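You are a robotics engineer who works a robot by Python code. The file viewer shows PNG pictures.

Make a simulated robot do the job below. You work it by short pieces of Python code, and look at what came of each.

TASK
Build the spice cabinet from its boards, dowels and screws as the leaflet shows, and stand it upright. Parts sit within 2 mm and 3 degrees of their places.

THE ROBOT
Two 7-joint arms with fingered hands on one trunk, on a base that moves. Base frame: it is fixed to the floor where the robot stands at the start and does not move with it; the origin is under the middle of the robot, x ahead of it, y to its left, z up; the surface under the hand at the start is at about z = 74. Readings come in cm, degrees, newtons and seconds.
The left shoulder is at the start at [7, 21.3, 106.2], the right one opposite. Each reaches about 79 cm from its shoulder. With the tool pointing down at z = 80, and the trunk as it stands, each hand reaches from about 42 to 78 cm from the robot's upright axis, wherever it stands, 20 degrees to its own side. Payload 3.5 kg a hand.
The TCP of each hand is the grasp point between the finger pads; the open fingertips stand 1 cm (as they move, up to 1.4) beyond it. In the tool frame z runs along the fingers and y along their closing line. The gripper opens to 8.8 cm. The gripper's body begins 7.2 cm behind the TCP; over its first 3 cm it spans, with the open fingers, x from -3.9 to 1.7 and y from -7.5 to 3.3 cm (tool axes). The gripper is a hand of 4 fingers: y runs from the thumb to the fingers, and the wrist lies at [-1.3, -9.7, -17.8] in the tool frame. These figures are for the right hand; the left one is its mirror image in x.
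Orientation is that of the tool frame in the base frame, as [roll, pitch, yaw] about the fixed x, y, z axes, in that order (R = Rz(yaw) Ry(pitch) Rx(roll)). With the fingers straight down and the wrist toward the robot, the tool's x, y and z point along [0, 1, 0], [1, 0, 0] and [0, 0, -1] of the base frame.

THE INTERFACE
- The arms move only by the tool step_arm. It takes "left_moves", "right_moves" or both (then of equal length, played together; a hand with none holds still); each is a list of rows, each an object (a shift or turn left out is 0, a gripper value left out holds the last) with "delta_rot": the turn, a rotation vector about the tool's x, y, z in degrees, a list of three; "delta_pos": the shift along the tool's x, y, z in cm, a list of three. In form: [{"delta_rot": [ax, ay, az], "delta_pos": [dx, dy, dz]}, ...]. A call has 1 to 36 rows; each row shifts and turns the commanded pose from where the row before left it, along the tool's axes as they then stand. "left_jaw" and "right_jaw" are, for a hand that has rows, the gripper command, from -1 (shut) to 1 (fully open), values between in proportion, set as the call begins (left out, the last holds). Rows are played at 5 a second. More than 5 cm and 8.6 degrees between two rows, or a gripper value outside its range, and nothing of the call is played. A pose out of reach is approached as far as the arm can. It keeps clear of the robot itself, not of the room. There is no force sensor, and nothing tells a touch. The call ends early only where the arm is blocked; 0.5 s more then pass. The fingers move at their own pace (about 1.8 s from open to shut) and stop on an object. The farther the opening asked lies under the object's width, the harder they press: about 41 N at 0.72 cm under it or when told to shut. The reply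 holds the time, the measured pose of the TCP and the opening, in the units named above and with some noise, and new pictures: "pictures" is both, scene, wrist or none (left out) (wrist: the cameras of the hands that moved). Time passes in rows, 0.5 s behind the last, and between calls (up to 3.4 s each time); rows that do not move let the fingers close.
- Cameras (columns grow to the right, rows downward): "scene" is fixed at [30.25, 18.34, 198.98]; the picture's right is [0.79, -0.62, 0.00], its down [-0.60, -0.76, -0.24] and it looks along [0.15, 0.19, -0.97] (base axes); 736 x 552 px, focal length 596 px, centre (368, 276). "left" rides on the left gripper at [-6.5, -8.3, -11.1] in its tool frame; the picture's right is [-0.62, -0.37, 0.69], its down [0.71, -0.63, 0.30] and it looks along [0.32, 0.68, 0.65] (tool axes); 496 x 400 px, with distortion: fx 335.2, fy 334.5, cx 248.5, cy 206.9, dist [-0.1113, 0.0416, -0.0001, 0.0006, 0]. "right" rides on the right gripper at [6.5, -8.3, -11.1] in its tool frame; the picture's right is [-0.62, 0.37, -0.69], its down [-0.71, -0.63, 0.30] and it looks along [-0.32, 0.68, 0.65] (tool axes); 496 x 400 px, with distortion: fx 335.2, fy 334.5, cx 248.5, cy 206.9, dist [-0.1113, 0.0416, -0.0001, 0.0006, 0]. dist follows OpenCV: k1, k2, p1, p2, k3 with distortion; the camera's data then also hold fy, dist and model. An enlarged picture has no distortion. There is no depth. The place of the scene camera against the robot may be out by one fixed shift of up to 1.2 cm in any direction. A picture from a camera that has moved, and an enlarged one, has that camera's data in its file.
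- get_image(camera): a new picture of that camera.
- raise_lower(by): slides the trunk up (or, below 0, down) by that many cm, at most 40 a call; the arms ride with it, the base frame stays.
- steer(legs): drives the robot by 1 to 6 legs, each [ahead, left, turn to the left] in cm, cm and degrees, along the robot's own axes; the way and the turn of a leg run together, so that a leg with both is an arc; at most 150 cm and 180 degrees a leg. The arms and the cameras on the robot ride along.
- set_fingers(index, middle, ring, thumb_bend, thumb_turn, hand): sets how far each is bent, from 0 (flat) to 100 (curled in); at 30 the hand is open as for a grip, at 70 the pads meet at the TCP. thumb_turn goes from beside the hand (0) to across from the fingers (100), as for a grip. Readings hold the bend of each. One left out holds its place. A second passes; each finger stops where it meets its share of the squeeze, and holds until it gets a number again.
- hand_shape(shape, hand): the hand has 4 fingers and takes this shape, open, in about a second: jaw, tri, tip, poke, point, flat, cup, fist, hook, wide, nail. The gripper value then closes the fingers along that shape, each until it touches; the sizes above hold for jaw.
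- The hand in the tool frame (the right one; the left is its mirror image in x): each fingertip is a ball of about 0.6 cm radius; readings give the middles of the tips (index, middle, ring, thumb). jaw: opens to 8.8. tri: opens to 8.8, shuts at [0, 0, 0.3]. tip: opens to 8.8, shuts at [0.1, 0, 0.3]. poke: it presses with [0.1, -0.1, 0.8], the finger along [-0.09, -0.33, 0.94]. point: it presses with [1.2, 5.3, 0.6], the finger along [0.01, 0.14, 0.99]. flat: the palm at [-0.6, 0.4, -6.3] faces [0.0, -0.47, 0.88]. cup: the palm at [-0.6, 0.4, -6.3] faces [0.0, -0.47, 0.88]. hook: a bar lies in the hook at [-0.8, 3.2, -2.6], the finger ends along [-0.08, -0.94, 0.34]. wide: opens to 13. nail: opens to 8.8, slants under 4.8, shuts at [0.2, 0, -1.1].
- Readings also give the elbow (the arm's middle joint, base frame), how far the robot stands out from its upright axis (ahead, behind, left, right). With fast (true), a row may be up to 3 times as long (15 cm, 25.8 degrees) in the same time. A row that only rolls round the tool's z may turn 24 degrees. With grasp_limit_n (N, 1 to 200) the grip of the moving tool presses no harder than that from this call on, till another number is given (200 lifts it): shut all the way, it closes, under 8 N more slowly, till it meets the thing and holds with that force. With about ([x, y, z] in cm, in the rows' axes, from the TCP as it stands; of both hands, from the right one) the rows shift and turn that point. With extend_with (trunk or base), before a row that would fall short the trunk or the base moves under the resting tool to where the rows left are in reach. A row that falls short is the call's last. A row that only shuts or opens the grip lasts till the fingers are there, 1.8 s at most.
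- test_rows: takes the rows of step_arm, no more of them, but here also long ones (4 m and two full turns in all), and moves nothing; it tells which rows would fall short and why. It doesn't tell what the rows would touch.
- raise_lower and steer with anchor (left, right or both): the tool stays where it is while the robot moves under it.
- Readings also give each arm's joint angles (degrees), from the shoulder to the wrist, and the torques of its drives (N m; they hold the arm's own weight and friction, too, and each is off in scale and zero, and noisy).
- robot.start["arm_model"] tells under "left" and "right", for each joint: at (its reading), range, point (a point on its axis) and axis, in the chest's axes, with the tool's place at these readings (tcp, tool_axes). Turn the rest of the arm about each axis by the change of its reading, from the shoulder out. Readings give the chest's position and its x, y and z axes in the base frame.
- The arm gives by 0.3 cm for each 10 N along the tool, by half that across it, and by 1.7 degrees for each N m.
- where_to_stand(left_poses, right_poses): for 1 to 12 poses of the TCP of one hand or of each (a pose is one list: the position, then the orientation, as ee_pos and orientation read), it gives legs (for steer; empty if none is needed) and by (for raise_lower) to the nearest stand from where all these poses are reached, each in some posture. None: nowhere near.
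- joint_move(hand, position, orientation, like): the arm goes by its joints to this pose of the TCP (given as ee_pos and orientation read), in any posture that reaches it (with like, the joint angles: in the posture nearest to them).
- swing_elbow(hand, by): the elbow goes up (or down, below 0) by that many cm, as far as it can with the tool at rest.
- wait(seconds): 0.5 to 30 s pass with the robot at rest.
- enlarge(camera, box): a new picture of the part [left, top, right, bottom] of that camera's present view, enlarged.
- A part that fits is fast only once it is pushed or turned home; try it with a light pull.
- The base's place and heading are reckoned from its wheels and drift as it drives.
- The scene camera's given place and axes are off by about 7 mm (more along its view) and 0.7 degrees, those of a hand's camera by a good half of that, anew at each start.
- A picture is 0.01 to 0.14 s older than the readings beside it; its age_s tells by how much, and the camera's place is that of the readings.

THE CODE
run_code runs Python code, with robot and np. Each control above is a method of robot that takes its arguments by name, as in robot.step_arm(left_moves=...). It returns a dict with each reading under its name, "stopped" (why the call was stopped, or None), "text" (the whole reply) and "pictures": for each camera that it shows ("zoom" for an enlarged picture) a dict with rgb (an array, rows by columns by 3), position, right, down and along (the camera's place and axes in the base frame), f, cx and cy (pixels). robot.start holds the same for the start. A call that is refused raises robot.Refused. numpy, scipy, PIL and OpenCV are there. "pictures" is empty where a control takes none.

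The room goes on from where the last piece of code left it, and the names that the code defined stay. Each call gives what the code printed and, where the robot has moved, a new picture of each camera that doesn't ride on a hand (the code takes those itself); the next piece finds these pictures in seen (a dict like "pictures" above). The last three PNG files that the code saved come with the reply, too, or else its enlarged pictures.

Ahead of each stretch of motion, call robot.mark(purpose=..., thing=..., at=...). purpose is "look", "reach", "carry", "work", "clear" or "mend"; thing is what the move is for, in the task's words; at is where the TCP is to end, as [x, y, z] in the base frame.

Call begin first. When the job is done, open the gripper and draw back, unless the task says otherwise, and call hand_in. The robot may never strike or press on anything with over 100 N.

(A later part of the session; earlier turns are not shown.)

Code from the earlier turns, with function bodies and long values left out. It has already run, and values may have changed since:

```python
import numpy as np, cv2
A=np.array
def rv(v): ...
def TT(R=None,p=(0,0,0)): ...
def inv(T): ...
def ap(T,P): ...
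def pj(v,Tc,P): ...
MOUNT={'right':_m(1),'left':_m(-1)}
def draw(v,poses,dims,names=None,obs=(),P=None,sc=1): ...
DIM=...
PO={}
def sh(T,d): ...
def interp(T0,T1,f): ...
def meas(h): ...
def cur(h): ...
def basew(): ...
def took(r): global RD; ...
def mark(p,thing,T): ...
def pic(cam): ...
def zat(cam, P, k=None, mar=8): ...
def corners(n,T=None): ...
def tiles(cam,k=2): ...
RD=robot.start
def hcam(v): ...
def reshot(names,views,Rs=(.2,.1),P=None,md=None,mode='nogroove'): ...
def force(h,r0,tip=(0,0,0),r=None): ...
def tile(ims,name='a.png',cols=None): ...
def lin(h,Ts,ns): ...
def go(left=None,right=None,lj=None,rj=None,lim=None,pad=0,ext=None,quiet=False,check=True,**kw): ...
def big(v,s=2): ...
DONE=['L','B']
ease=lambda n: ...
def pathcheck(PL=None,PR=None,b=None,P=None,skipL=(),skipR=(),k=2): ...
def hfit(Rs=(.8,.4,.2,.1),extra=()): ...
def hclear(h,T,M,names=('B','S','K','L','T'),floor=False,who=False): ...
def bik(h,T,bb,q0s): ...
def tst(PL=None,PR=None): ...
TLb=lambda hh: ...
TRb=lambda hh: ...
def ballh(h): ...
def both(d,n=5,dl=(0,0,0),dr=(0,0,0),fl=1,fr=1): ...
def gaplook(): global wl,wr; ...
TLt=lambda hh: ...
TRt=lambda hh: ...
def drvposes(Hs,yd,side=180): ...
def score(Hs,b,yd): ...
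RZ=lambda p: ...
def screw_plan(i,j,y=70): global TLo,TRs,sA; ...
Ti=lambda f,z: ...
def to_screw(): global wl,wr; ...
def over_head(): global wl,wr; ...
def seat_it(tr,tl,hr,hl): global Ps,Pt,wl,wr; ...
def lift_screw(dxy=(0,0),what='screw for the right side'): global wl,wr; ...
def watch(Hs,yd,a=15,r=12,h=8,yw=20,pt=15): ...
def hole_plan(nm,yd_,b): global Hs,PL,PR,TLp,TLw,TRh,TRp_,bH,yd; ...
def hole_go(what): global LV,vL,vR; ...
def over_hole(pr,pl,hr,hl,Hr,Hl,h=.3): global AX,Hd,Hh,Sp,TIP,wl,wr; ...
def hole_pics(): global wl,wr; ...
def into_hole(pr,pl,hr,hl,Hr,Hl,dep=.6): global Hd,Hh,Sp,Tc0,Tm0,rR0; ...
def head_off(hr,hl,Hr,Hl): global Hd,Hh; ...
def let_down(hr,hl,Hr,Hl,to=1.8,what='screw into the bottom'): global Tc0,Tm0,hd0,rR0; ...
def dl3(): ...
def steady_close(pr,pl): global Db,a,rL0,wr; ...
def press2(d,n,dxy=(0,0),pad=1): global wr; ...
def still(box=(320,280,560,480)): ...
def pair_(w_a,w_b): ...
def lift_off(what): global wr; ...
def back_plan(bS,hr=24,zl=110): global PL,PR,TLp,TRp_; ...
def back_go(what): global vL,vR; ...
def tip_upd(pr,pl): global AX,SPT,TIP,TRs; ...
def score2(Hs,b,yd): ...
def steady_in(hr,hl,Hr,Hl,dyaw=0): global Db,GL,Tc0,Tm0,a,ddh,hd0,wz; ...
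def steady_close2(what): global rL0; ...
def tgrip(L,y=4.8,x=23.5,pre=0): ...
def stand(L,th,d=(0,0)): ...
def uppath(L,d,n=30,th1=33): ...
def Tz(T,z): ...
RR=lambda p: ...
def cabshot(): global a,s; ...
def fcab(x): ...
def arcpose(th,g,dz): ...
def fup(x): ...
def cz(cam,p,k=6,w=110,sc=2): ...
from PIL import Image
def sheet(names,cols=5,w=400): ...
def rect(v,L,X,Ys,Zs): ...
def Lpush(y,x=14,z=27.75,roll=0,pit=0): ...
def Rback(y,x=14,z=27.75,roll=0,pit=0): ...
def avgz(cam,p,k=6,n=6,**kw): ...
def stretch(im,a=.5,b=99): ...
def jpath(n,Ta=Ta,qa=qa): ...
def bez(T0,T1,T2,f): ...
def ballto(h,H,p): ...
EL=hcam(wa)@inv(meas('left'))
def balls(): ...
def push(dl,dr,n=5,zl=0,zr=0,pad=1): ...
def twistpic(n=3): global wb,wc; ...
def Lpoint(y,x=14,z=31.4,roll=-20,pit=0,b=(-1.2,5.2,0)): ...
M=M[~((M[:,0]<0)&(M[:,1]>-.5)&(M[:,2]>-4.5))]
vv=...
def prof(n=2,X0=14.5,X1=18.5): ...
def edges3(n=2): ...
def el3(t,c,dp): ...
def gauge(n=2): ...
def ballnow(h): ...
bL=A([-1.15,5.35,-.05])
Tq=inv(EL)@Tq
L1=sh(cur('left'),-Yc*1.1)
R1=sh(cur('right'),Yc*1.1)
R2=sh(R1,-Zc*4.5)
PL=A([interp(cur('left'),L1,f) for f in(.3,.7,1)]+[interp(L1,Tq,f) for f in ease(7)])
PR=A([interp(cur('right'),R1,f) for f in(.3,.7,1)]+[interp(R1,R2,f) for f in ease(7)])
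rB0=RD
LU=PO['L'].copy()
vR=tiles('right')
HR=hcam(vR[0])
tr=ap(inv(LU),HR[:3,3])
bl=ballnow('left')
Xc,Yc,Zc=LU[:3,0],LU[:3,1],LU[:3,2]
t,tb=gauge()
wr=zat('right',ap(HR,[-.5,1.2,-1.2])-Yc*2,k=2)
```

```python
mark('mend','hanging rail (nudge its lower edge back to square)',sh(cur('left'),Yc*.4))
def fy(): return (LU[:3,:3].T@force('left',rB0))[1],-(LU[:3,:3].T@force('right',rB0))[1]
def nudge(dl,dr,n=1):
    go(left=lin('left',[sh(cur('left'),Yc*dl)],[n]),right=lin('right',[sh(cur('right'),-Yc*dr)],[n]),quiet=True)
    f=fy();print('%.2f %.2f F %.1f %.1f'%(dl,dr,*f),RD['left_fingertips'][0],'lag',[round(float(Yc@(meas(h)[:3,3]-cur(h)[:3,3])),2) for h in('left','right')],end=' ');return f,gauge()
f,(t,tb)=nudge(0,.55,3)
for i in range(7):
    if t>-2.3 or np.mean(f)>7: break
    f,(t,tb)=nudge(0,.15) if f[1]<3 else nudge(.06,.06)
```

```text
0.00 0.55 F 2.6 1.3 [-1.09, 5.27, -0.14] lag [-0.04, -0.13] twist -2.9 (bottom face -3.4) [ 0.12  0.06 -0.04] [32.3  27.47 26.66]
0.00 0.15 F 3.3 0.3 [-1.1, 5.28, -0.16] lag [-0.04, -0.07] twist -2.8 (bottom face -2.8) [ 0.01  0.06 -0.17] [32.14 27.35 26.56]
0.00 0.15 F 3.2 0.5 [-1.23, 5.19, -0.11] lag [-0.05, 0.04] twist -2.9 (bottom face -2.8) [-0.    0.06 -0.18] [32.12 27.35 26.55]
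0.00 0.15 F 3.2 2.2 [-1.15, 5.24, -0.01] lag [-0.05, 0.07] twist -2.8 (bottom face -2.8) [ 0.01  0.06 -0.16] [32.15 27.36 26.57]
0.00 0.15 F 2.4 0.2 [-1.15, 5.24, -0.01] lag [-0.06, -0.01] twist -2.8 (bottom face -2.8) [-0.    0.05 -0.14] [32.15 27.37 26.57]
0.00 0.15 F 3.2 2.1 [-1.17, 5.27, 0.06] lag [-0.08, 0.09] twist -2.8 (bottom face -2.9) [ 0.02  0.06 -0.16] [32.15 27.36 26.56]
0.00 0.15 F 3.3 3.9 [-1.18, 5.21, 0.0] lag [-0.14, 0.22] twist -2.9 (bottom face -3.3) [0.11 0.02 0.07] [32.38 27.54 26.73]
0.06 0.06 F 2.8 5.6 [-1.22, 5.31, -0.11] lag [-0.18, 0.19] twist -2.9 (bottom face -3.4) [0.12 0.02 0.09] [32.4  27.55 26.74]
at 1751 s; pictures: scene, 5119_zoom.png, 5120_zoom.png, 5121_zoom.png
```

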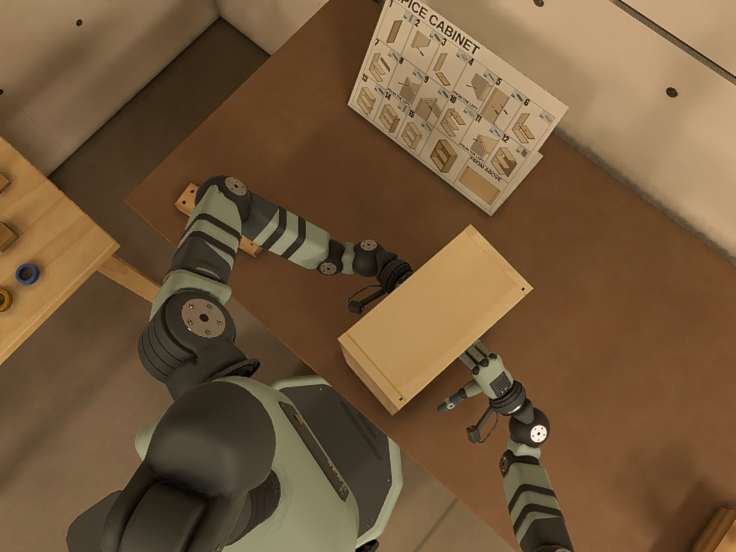

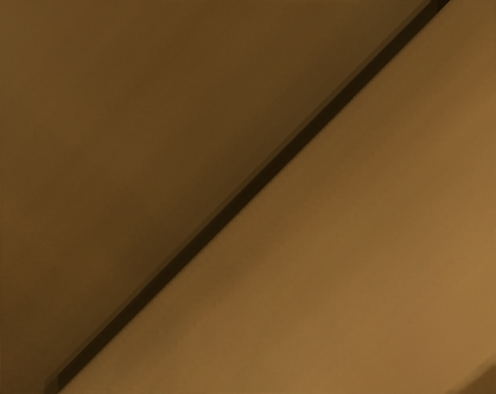

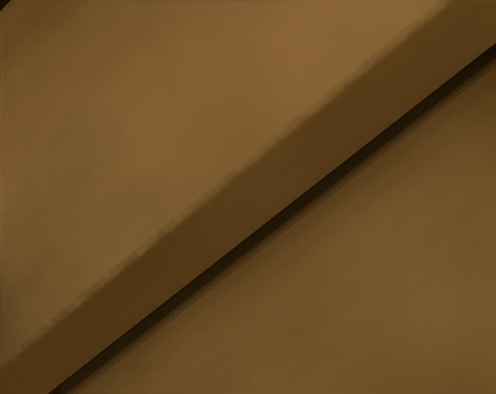

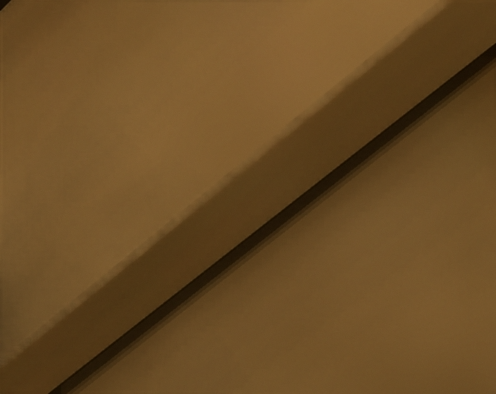

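```python
for i in range(14):
    d=.05 if (np.mean(f)<6.5 and t<-2.5) else .025 if t<-2.5 else .012
    f,(t,tb)=nudge(d,d)
    if t>-1.1: break
Image.fromarray(np.hstack([gauge.im,cv2.resize(pic('left')['rgb'],(893,720))])).save('a.png')
```

```text
0.05 0.05 F 4.8 5.3 [-1.2, 5.26, -0.02] lag [-0.23, 0.24] twist -2.8 (bottom face -3.3) [0.12 0.02 0.1 ] [32.42 27.56 26.75]
0.05 0.05 F 6.8 9.7 [-1.23, 5.12, -0.02] lag [-0.3, 0.27] twist -2.7 (bottom face -3.3) [0.17 0.06 0.02] [32.38 27.51 26.7 ]
0.03 0.03 F 6.9 6.7 [-1.23, 5.12, -0.02] lag [-0.31, 0.22] twist -2.7 (bottom face -3.3) [0.16 0.06 0.01] [32.36 27.5  26.69]
0.03 0.03 F 7.8 10.5 [-1.13, 5.24, -0.02] lag [-0.33, 0.2] twist -3.1 (bottom face -3.3) [ 0.06 -0.01  0.09] [32.36 27.55 26.74]
0.03 0.03 F 7.9 8.5 [-1.13, 5.24, -0.02] lag [-0.36, 0.21] twist -2.6 (bottom face -3.3) [ 0.17  0.11 -0.11] [32.28 27.42 26.6 ]
0.03 0.03 F 7.2 9.7 [-1.05, 5.28, -0.18] lag [-0.25, 0.23] twist -2.5 (bottom face -3.1) [ 0.17  0.12 -0.16] [32.24 27.38 26.57]
0.03 0.03 F 8.2 10.2 [-1.2, 5.36, -0.07] lag [-0.31, 0.31] twist -2.7 (bottom face -3.4) [0.17 0.03 0.12] [32.46 27.57 26.76]
0.03 0.03 F 11.1 10.5 [-1.2, 5.36, -0.07] lag [-0.37, 0.36] twist -2.5 (bottom face -3.3) [ 0.21  0.12 -0.11] [32.3  27.42 26.61]
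0.03 0.03 F 10.1 8.5 [-1.2, 5.36, -0.07] lag [-0.38, 0.22] twist -2.5 (bottom face -3.3) [ 0.2   0.12 -0.11] [32.3  27.42 26.61]
0.03 0.03 F 8.8 7.8 [-1.22, 5.29, -0.12] lag [-0.4, 0.25] twist -2.6 (bottom face -3.3) [ 0.19  0.13 -0.14] [32.26 27.4  26.59]
0.03 0.03 F 9.3 6.2 [-1.05, 5.32, 0.0] lag [-0.65, 0.25] twist -2.7 (bottom face -3.5) [0.22 0.09 0.  ] [32.39 27.51 26.69]
0.03 0.03 F 10.3 7.8 [-1.05, 5.32, 0.0] lag [-0.67, 0.19] twist -2.7 (bottom face -3.1) [ 0.1   0.05 -0.02] [32.31 27.47 26.66]
0.03 0.03 F 12.6 10.0 [-1.23, 5.27, 0.02] lag [-0.43, 0.25] twist -3.1 (bottom face -3.2) [ 0.02 -0.    0.03] [32.29 27.5  26.69]
0.03 0.03 F 11.9 10.7 [-1.08, 5.3, 0.0] lag [-0.45, 0.43] twist -2.5 (bottom face -3.1) [0.17 0.05 0.05] [32.41 27.52 26.71]
at 1762 s; pictures: scene, a.png
```

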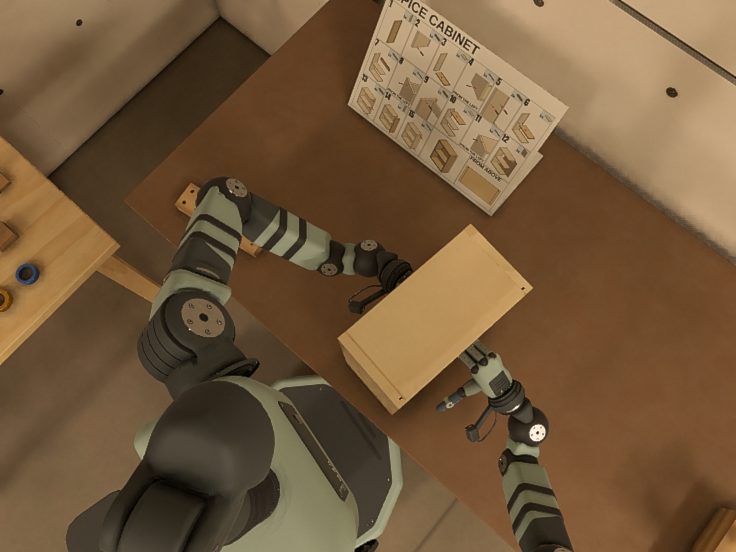

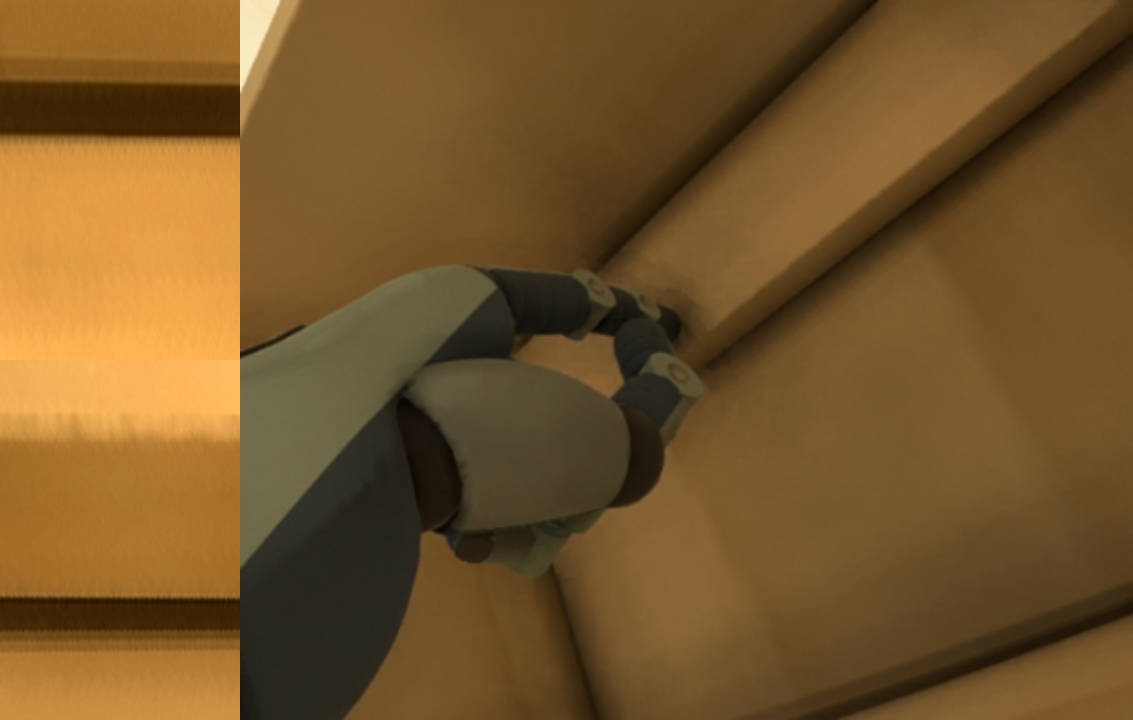

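```python
for i in range(14):
    d=.03 if tb<-2.5 else .012
    f,(t,tb)=nudge(d,d)
    if tb>-1.3: break
Image.fromarray(np.hstack([gauge.im,cv2.resize(pic('left')['rgb'],(893,720))])).save('a.png')
```

```text
0.03 0.03 F 15.2 18.8 [-1.17, 5.22, 0.04] lag [-0.49, 0.43] twist -2.0 (bottom face -2.8) [0.21 0.06 0.07] [32.47 27.53 26.72]
0.03 0.03 F 15.6 16.2 [-1.14, 5.19, -0.04] lag [-0.66, 0.3] twist -1.1 (bottom face -0.8) [-0.1  -0.1   0.19] [32.42 27.5  26.75]
at 1765 s; pictures: scene, a.png
```

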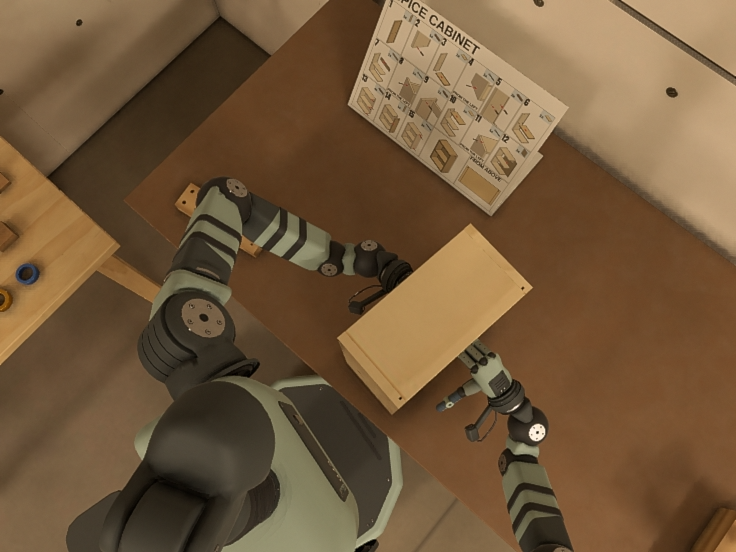

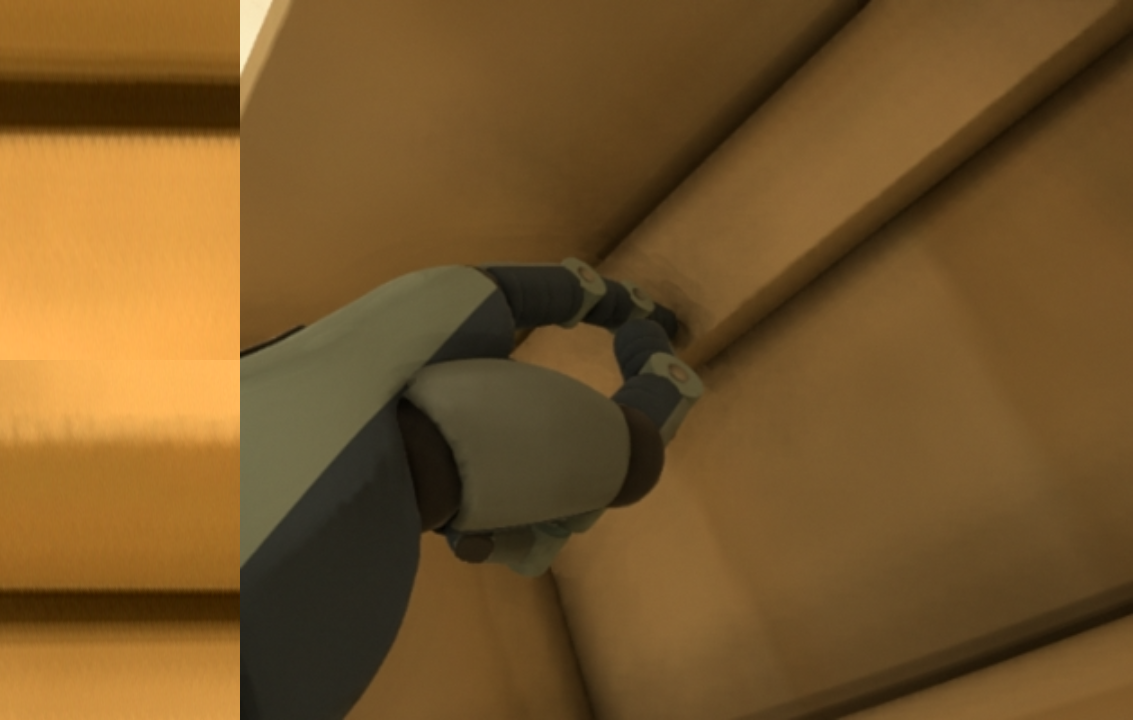

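```python
gauge()
mark('clear','hanging rail',sh(cur('left'),-Yc*1.6))
go(left=A([sh(cur('left'),-Yc*d) for d in(.25,.55,.9,1.3,1.6)]),right=A([sh(cur('right'),Yc*d) for d in(.25,.55,.9,1.3,1.6)]),quiet=True);print(fy(),RD['left_fingertips'][0])
s=hfit(Rs=(.4,.2,.1));LU=PO['L'].copy();gauge(3);gauge(3)
tile([big(draw(s,PO,DIM,DONE)),big(draw(pic('left'),PO,DIM,DONE))],'a.png')
```

```text
twist 0.0 (bottom face -0.8) [0.23 0.04 0.17] [32.62 27.52 26.76]
(np.float64(-1.4996143059629703), np.float64(1.0760639829660346)) [-1.08, 5.28, -0.01]
cab moved [-0.06 -0.16  0.   -0.    0.   -0.03] origin [67.75 21.63 73.98]
twist 0.3 (bottom face 0.1) [0.07 0.02 0.01] [32.41 27.37 26.7 ]
twist 0.3 (bottom face 0.1) [0.07 0.02 0.01] [32.41 27.37 26.7 ]
picture scaled by 0.8091
at 1767 s; pictures: scene, a.png
```

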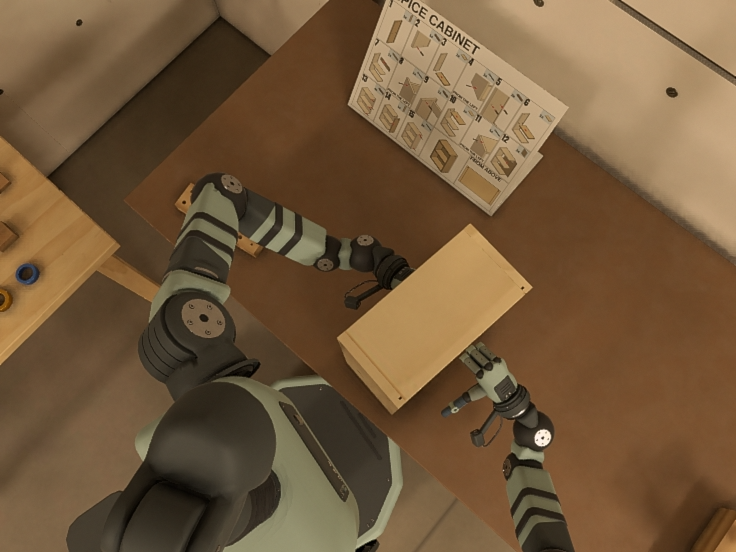

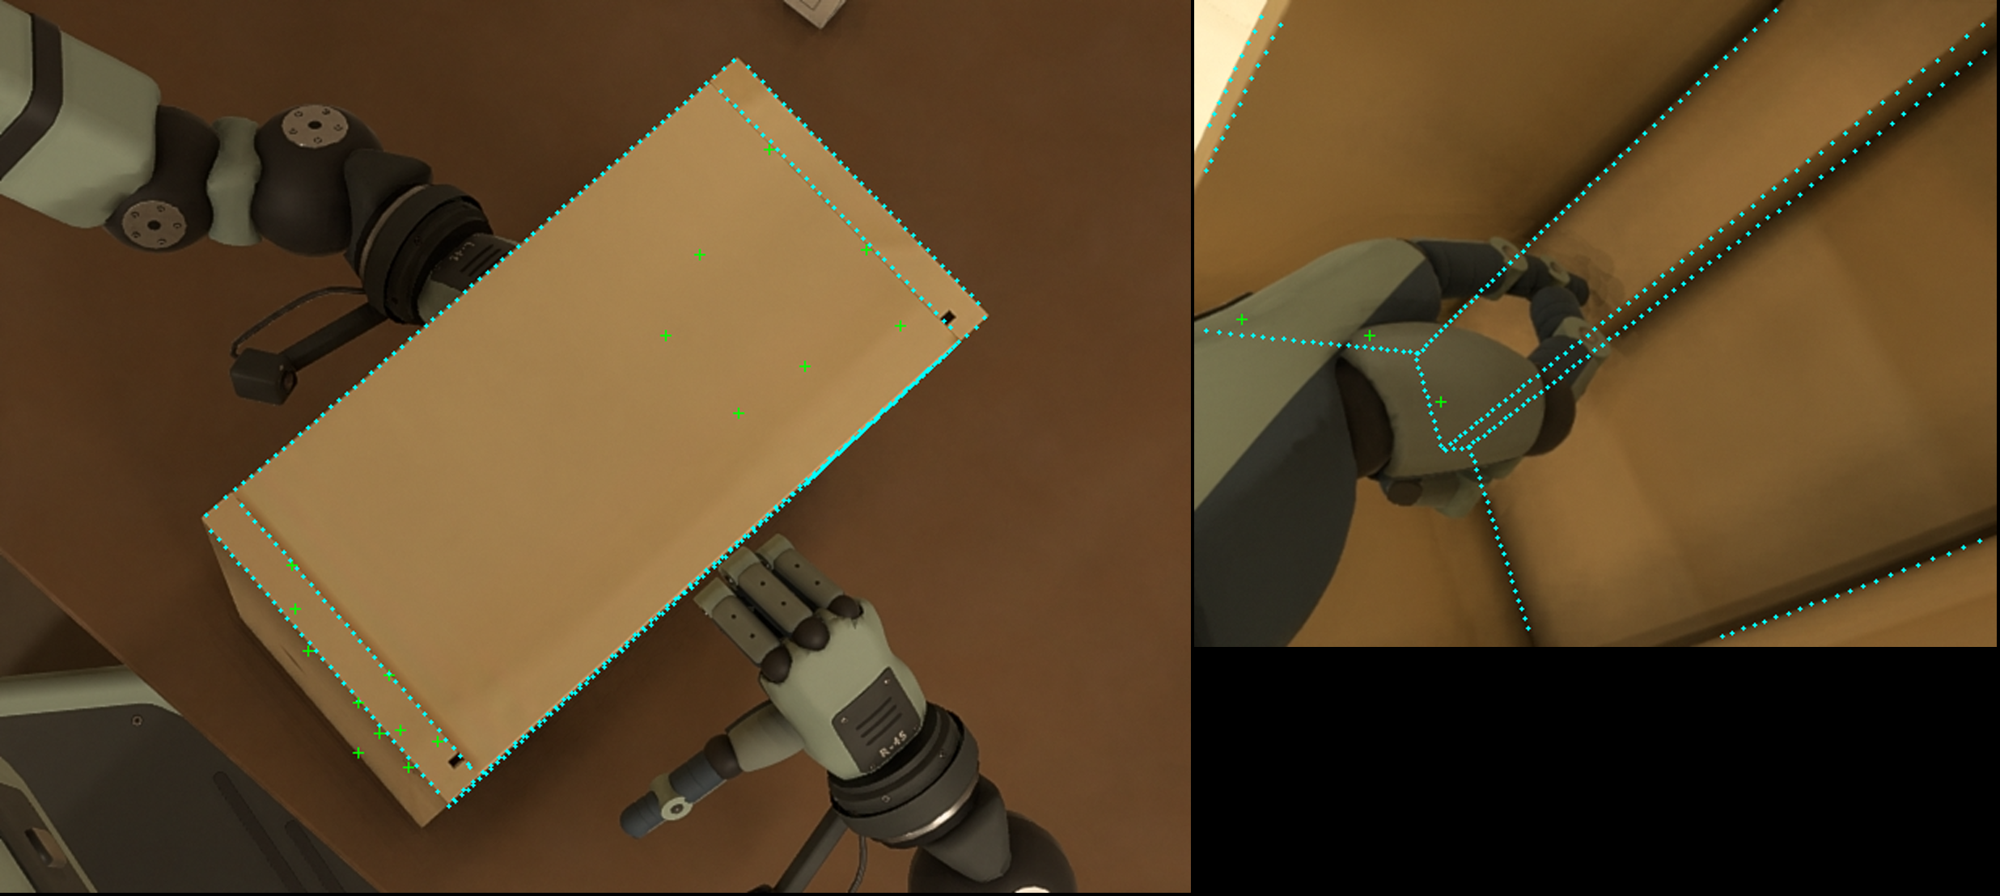

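```python
Xc,Yc,Zc=LU[:3,0],LU[:3,1],LU[:3,2]
L0=cur('left').copy();R0=cur('right').copy()
Lm=sh(L0,-Yc*12);Le=sh(TT(rv(Xc*-4)@L0[:3,:3],L0[:3,3]),-Yc*22+Zc*3+Xc*2);Re=sh(R0,Yc*18+Zc*5)
sv_=ease(14)*22
PL=A([interp(L0,Lm,x/12) if x<12 else interp(Lm,Le,(x-12)/10) for x in sv_]);PR=A([interp(R0,Re,f) for f in ease(14)])
print([round(hclear('left',EL@T,M,names=('S','T','R')),1) for T in PL]);pathcheck(PL,PR,k=2);assert tst(PL,PR)
mark('clear','spice cabinet',Le)
go(left=PL,right=PR)
took(robot.hand_shape(shape='jaw',hand='left'));took(robot.hand_shape(shape='jaw',hand='right'));print(RD['left_opening'],RD['right_opening'])
vL=tiles('left');reshot(['T','L','R'],vL,Rs=(.4,.2,.1),mode='sil')
tile([big(draw(pic('left'),PO,DIM,DONE)),big(draw(pic('right'),PO,DIM,DONE))],'a.png')
```

```text
[np.float64(3.2), np.float64(3.2), np.float64(3.2), np.float64(3.3), np.float64(4.1), np.float64(5.7), np.float64(7.7), np.float64(9.4), np.float64(10.6), np.float64(11.9), np.float64(13.2), np.float64(14.2), np.float64(14.9), np.float64(15.1)]
margin L [37, 36, 34, 31, 28, 24, 20, 20]
margin R [36, 36, 36, 35, 33, 30, 29, 29]
world L [0, 0, 0, 4, 6, 9, 11, 11]
world R [-2, -1, 3, 6, 10, 13, 14, 15]
pair [1, 5, 12, 20, 29, 35, 39, 40]
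every row is in reach
left t 1770 p [55.65 36.98 99.89] dp [-0.02  0.05  0.17] dr [-0.11 -0.09 -0.08] open 8.05 q [26, 74, 104, 88, -68, -70, -62] elb [ 38.  64. 111.]
right t 1770 p [ 50.66  -6.99 101.4 ] dp [-0.06  0.01  0.18] dr [-0.   0.  -0.3] open 7.78 q [42, 51, 101, 74, -70, -80, -59] elb [ 25. -27. 105.]
8.8 8.02
edges 192 med 0.008 p90 0.038 | pts 0 med 0.000 max 0.000
at 1772 s; pictures: scene, a.png
```

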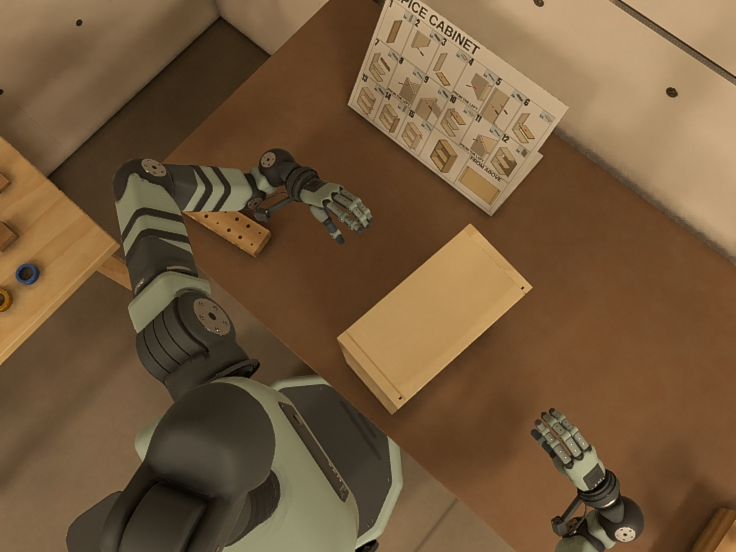

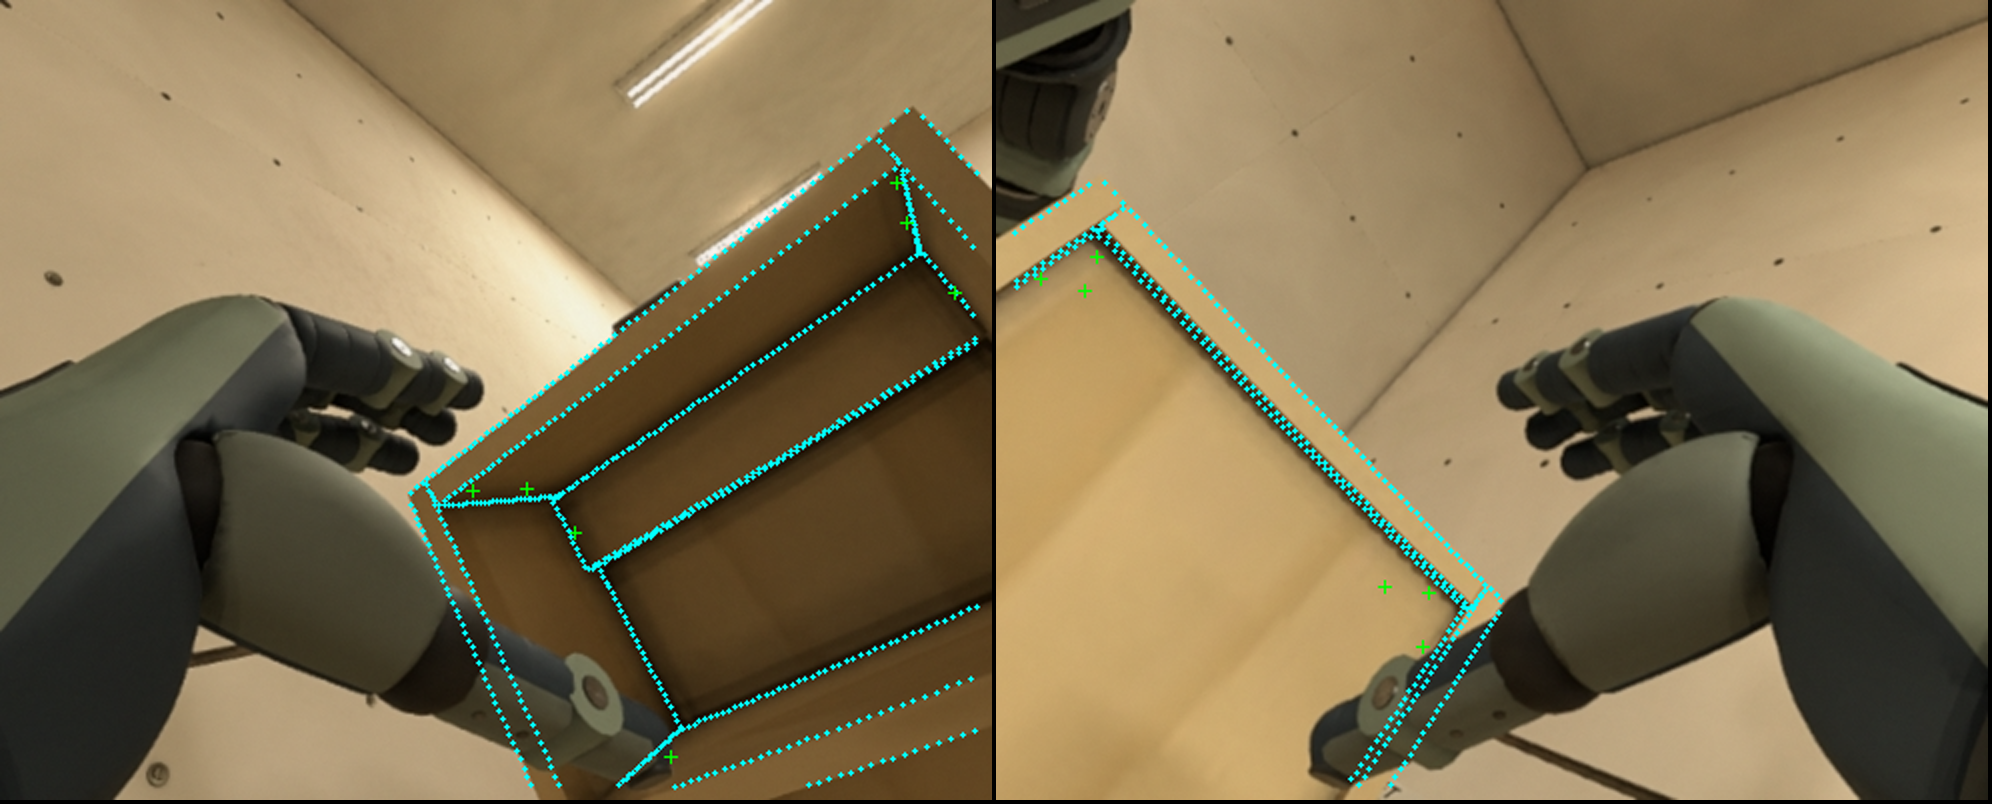

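```python
v1=avgz('left',ap(LU,[1.5,11.5,29.]),k=6,n=5)
Ys=np.arange(9,14.5,.01);Zs=np.arange(33.5,24,-.01)
im=rect(v1,LU,1.5,Ys,Zs);b=stretch(im,.5,97);g=im.mean(2)
def linefit(z0,z1,y0,y1):
    o=[]
    for z_ in np.arange(z0,z1,.25):
        i=int(round((33.5-z_)*100));r=cv2.GaussianBlur(g[i-12:i+12].mean(0)[None].astype(np.float32),(0,0),4)[0];a,c=int((y0-9)*100),int((y1-9)*100);o.append((z_,Ys[a+r[a:c].argmin()]))
    o=A(o);p=np.polyfit(o[:,0]-29.8,o[:,1],1);return round(-np.degrees(np.arctan(p[0])),2),round(p[1],2),round(np.std(o[:,1]-np.polyval(p,o[:,0]-29.8)),3)
print('rail end edge: twist, Y at the axis',linefit(27.9,31.8,10.7,11.8),' groove',linefit(24.6,26.8,12.5,13.4))
r1=np.hstack([cz('left',p,w=120,sc=2) for p in([1.5,0,33.25],[26.5,0,33.25],[26.5,11.3,31.5],[1.5,12.8,16.5])])
r2=np.hstack([cz('right',p,w=120,sc=2) for p in([1.5,14,33.25],[26.5,14,33.25])]+[cz('scene',p,w=80,sc=3) for p in([28,9,.75],[28,10.5,31.5])])
Image.fromarray(b).save('b.png');Image.fromarray(np.vstack([r1,r2])).save('a.png')
def zsafe(cam,p,**k):
    try: return big(zat(cam,p,**k))
    except Exception as e: print(e);return np.zeros((10,10,3),np.uint8)
tile([zsafe('scene',np.vstack([corners(n) for n in DONE]),mar=15),zsafe('scene',[[45.4,66.4,76]],k=3)],'c.png')
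```

```text
rail end edge: twist, Y at the axis (np.float64(0.75), np.float64(11.29), np.float64(0.011))  groove (np.float64(-0.61), np.float64(13.06), np.float64(0.005))
left [1.5, 0, 33.25] 2 mm in px [[14.7, -11.0], [14.9, -0.8], [-8.5, -19.7]]
left [26.5, 0, 33.25] 2 mm in px [[30.2, -22.7], [2.7, 12.0], [-19.3, -20.9]]
left [26.5, 11.3, 31.5] 2 mm in px [[22.9, -14.8], [0.8, 5.6], [-14.8, -16.9]]
left [1.5, 12.8, 16.5] 2 mm in px [[15.2, -5.8], [6.5, -6.1], [-9.4, -18.4]]
right [1.5, 14, 33.25] 2 mm in px [[-13.4, -13.7], [12.9, 1.4], [11.3, -17.9]]
right [26.5, 14, 33.25] 2 mm in px [[-21.3, -21.8], [3.9, -10.4], [21.7, -13.5]]
scene [28, 9, 0.75] 2 mm in px [[-13.3, 11.9], [11.7, 13.5], [0.0, -1.0]]
scene [28, 10.5, 31.5] 2 mm in px [[-17.6, 15.8], [15.6, 18.0], [0.3, -1.6]]
picture scaled by 0.6775
at 1772 s; pictures: b.png, a.png, c.png
```

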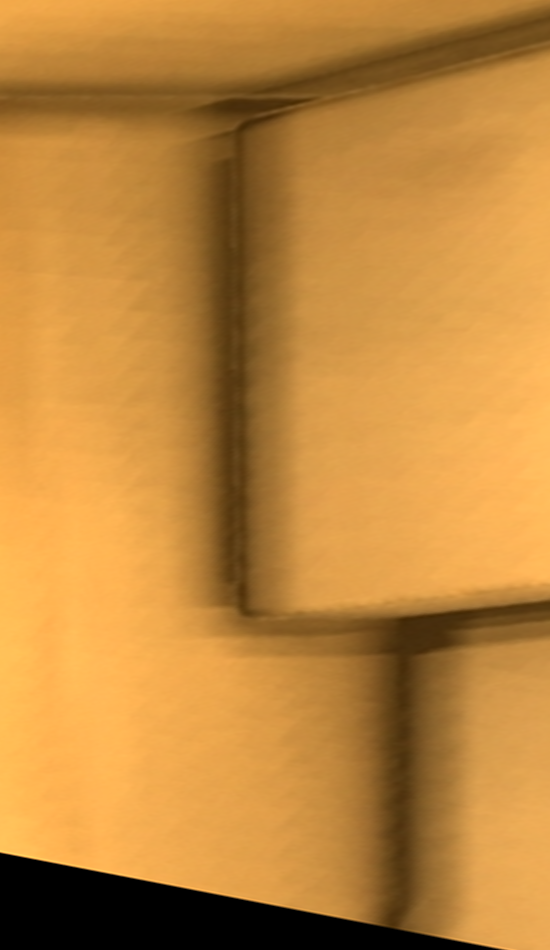

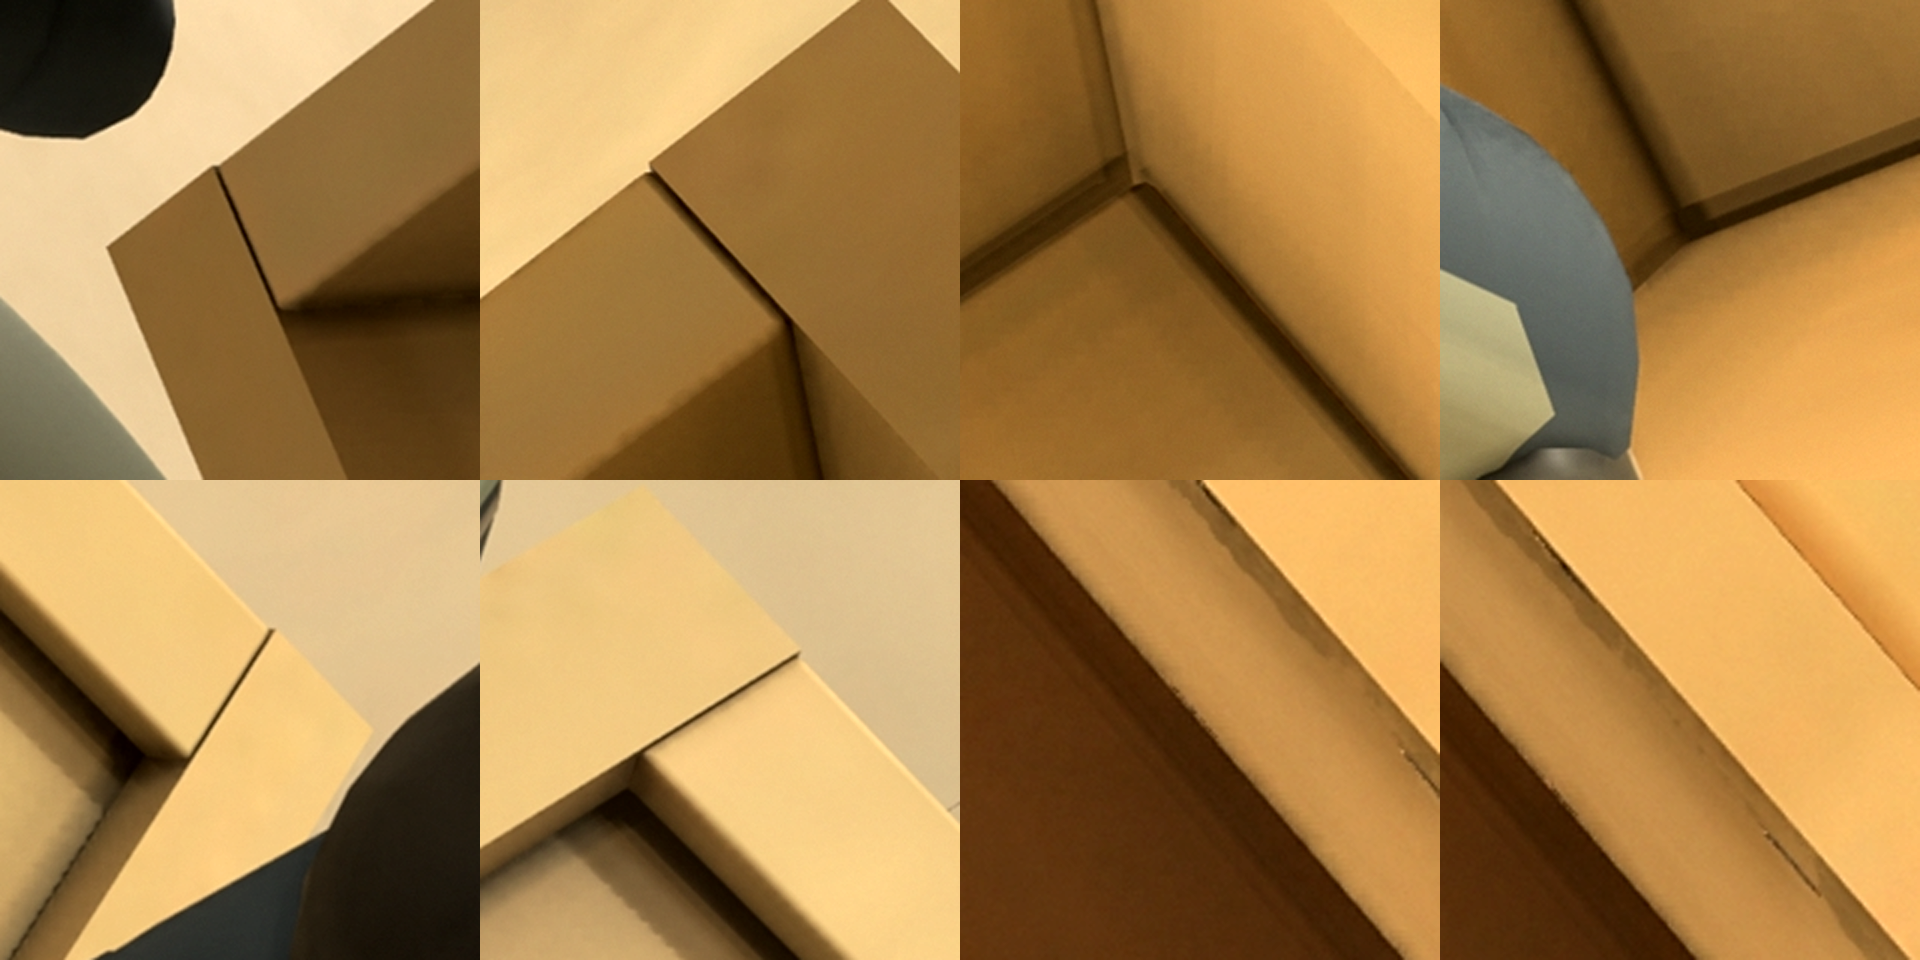

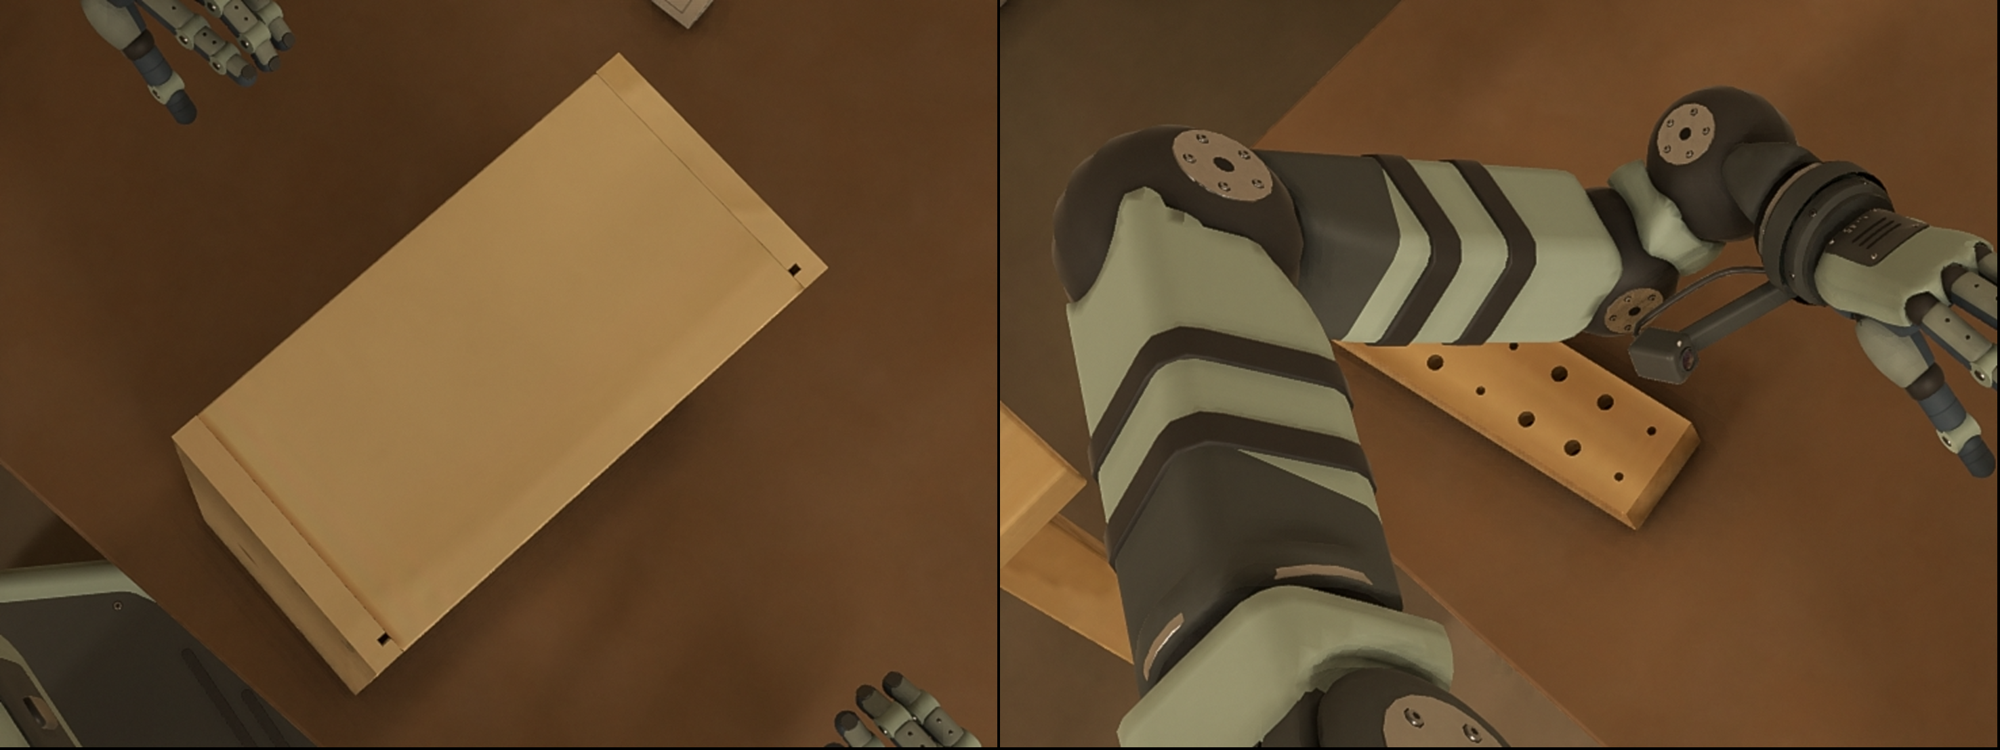

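Request:
hand_in()

```text
Handed in.
```

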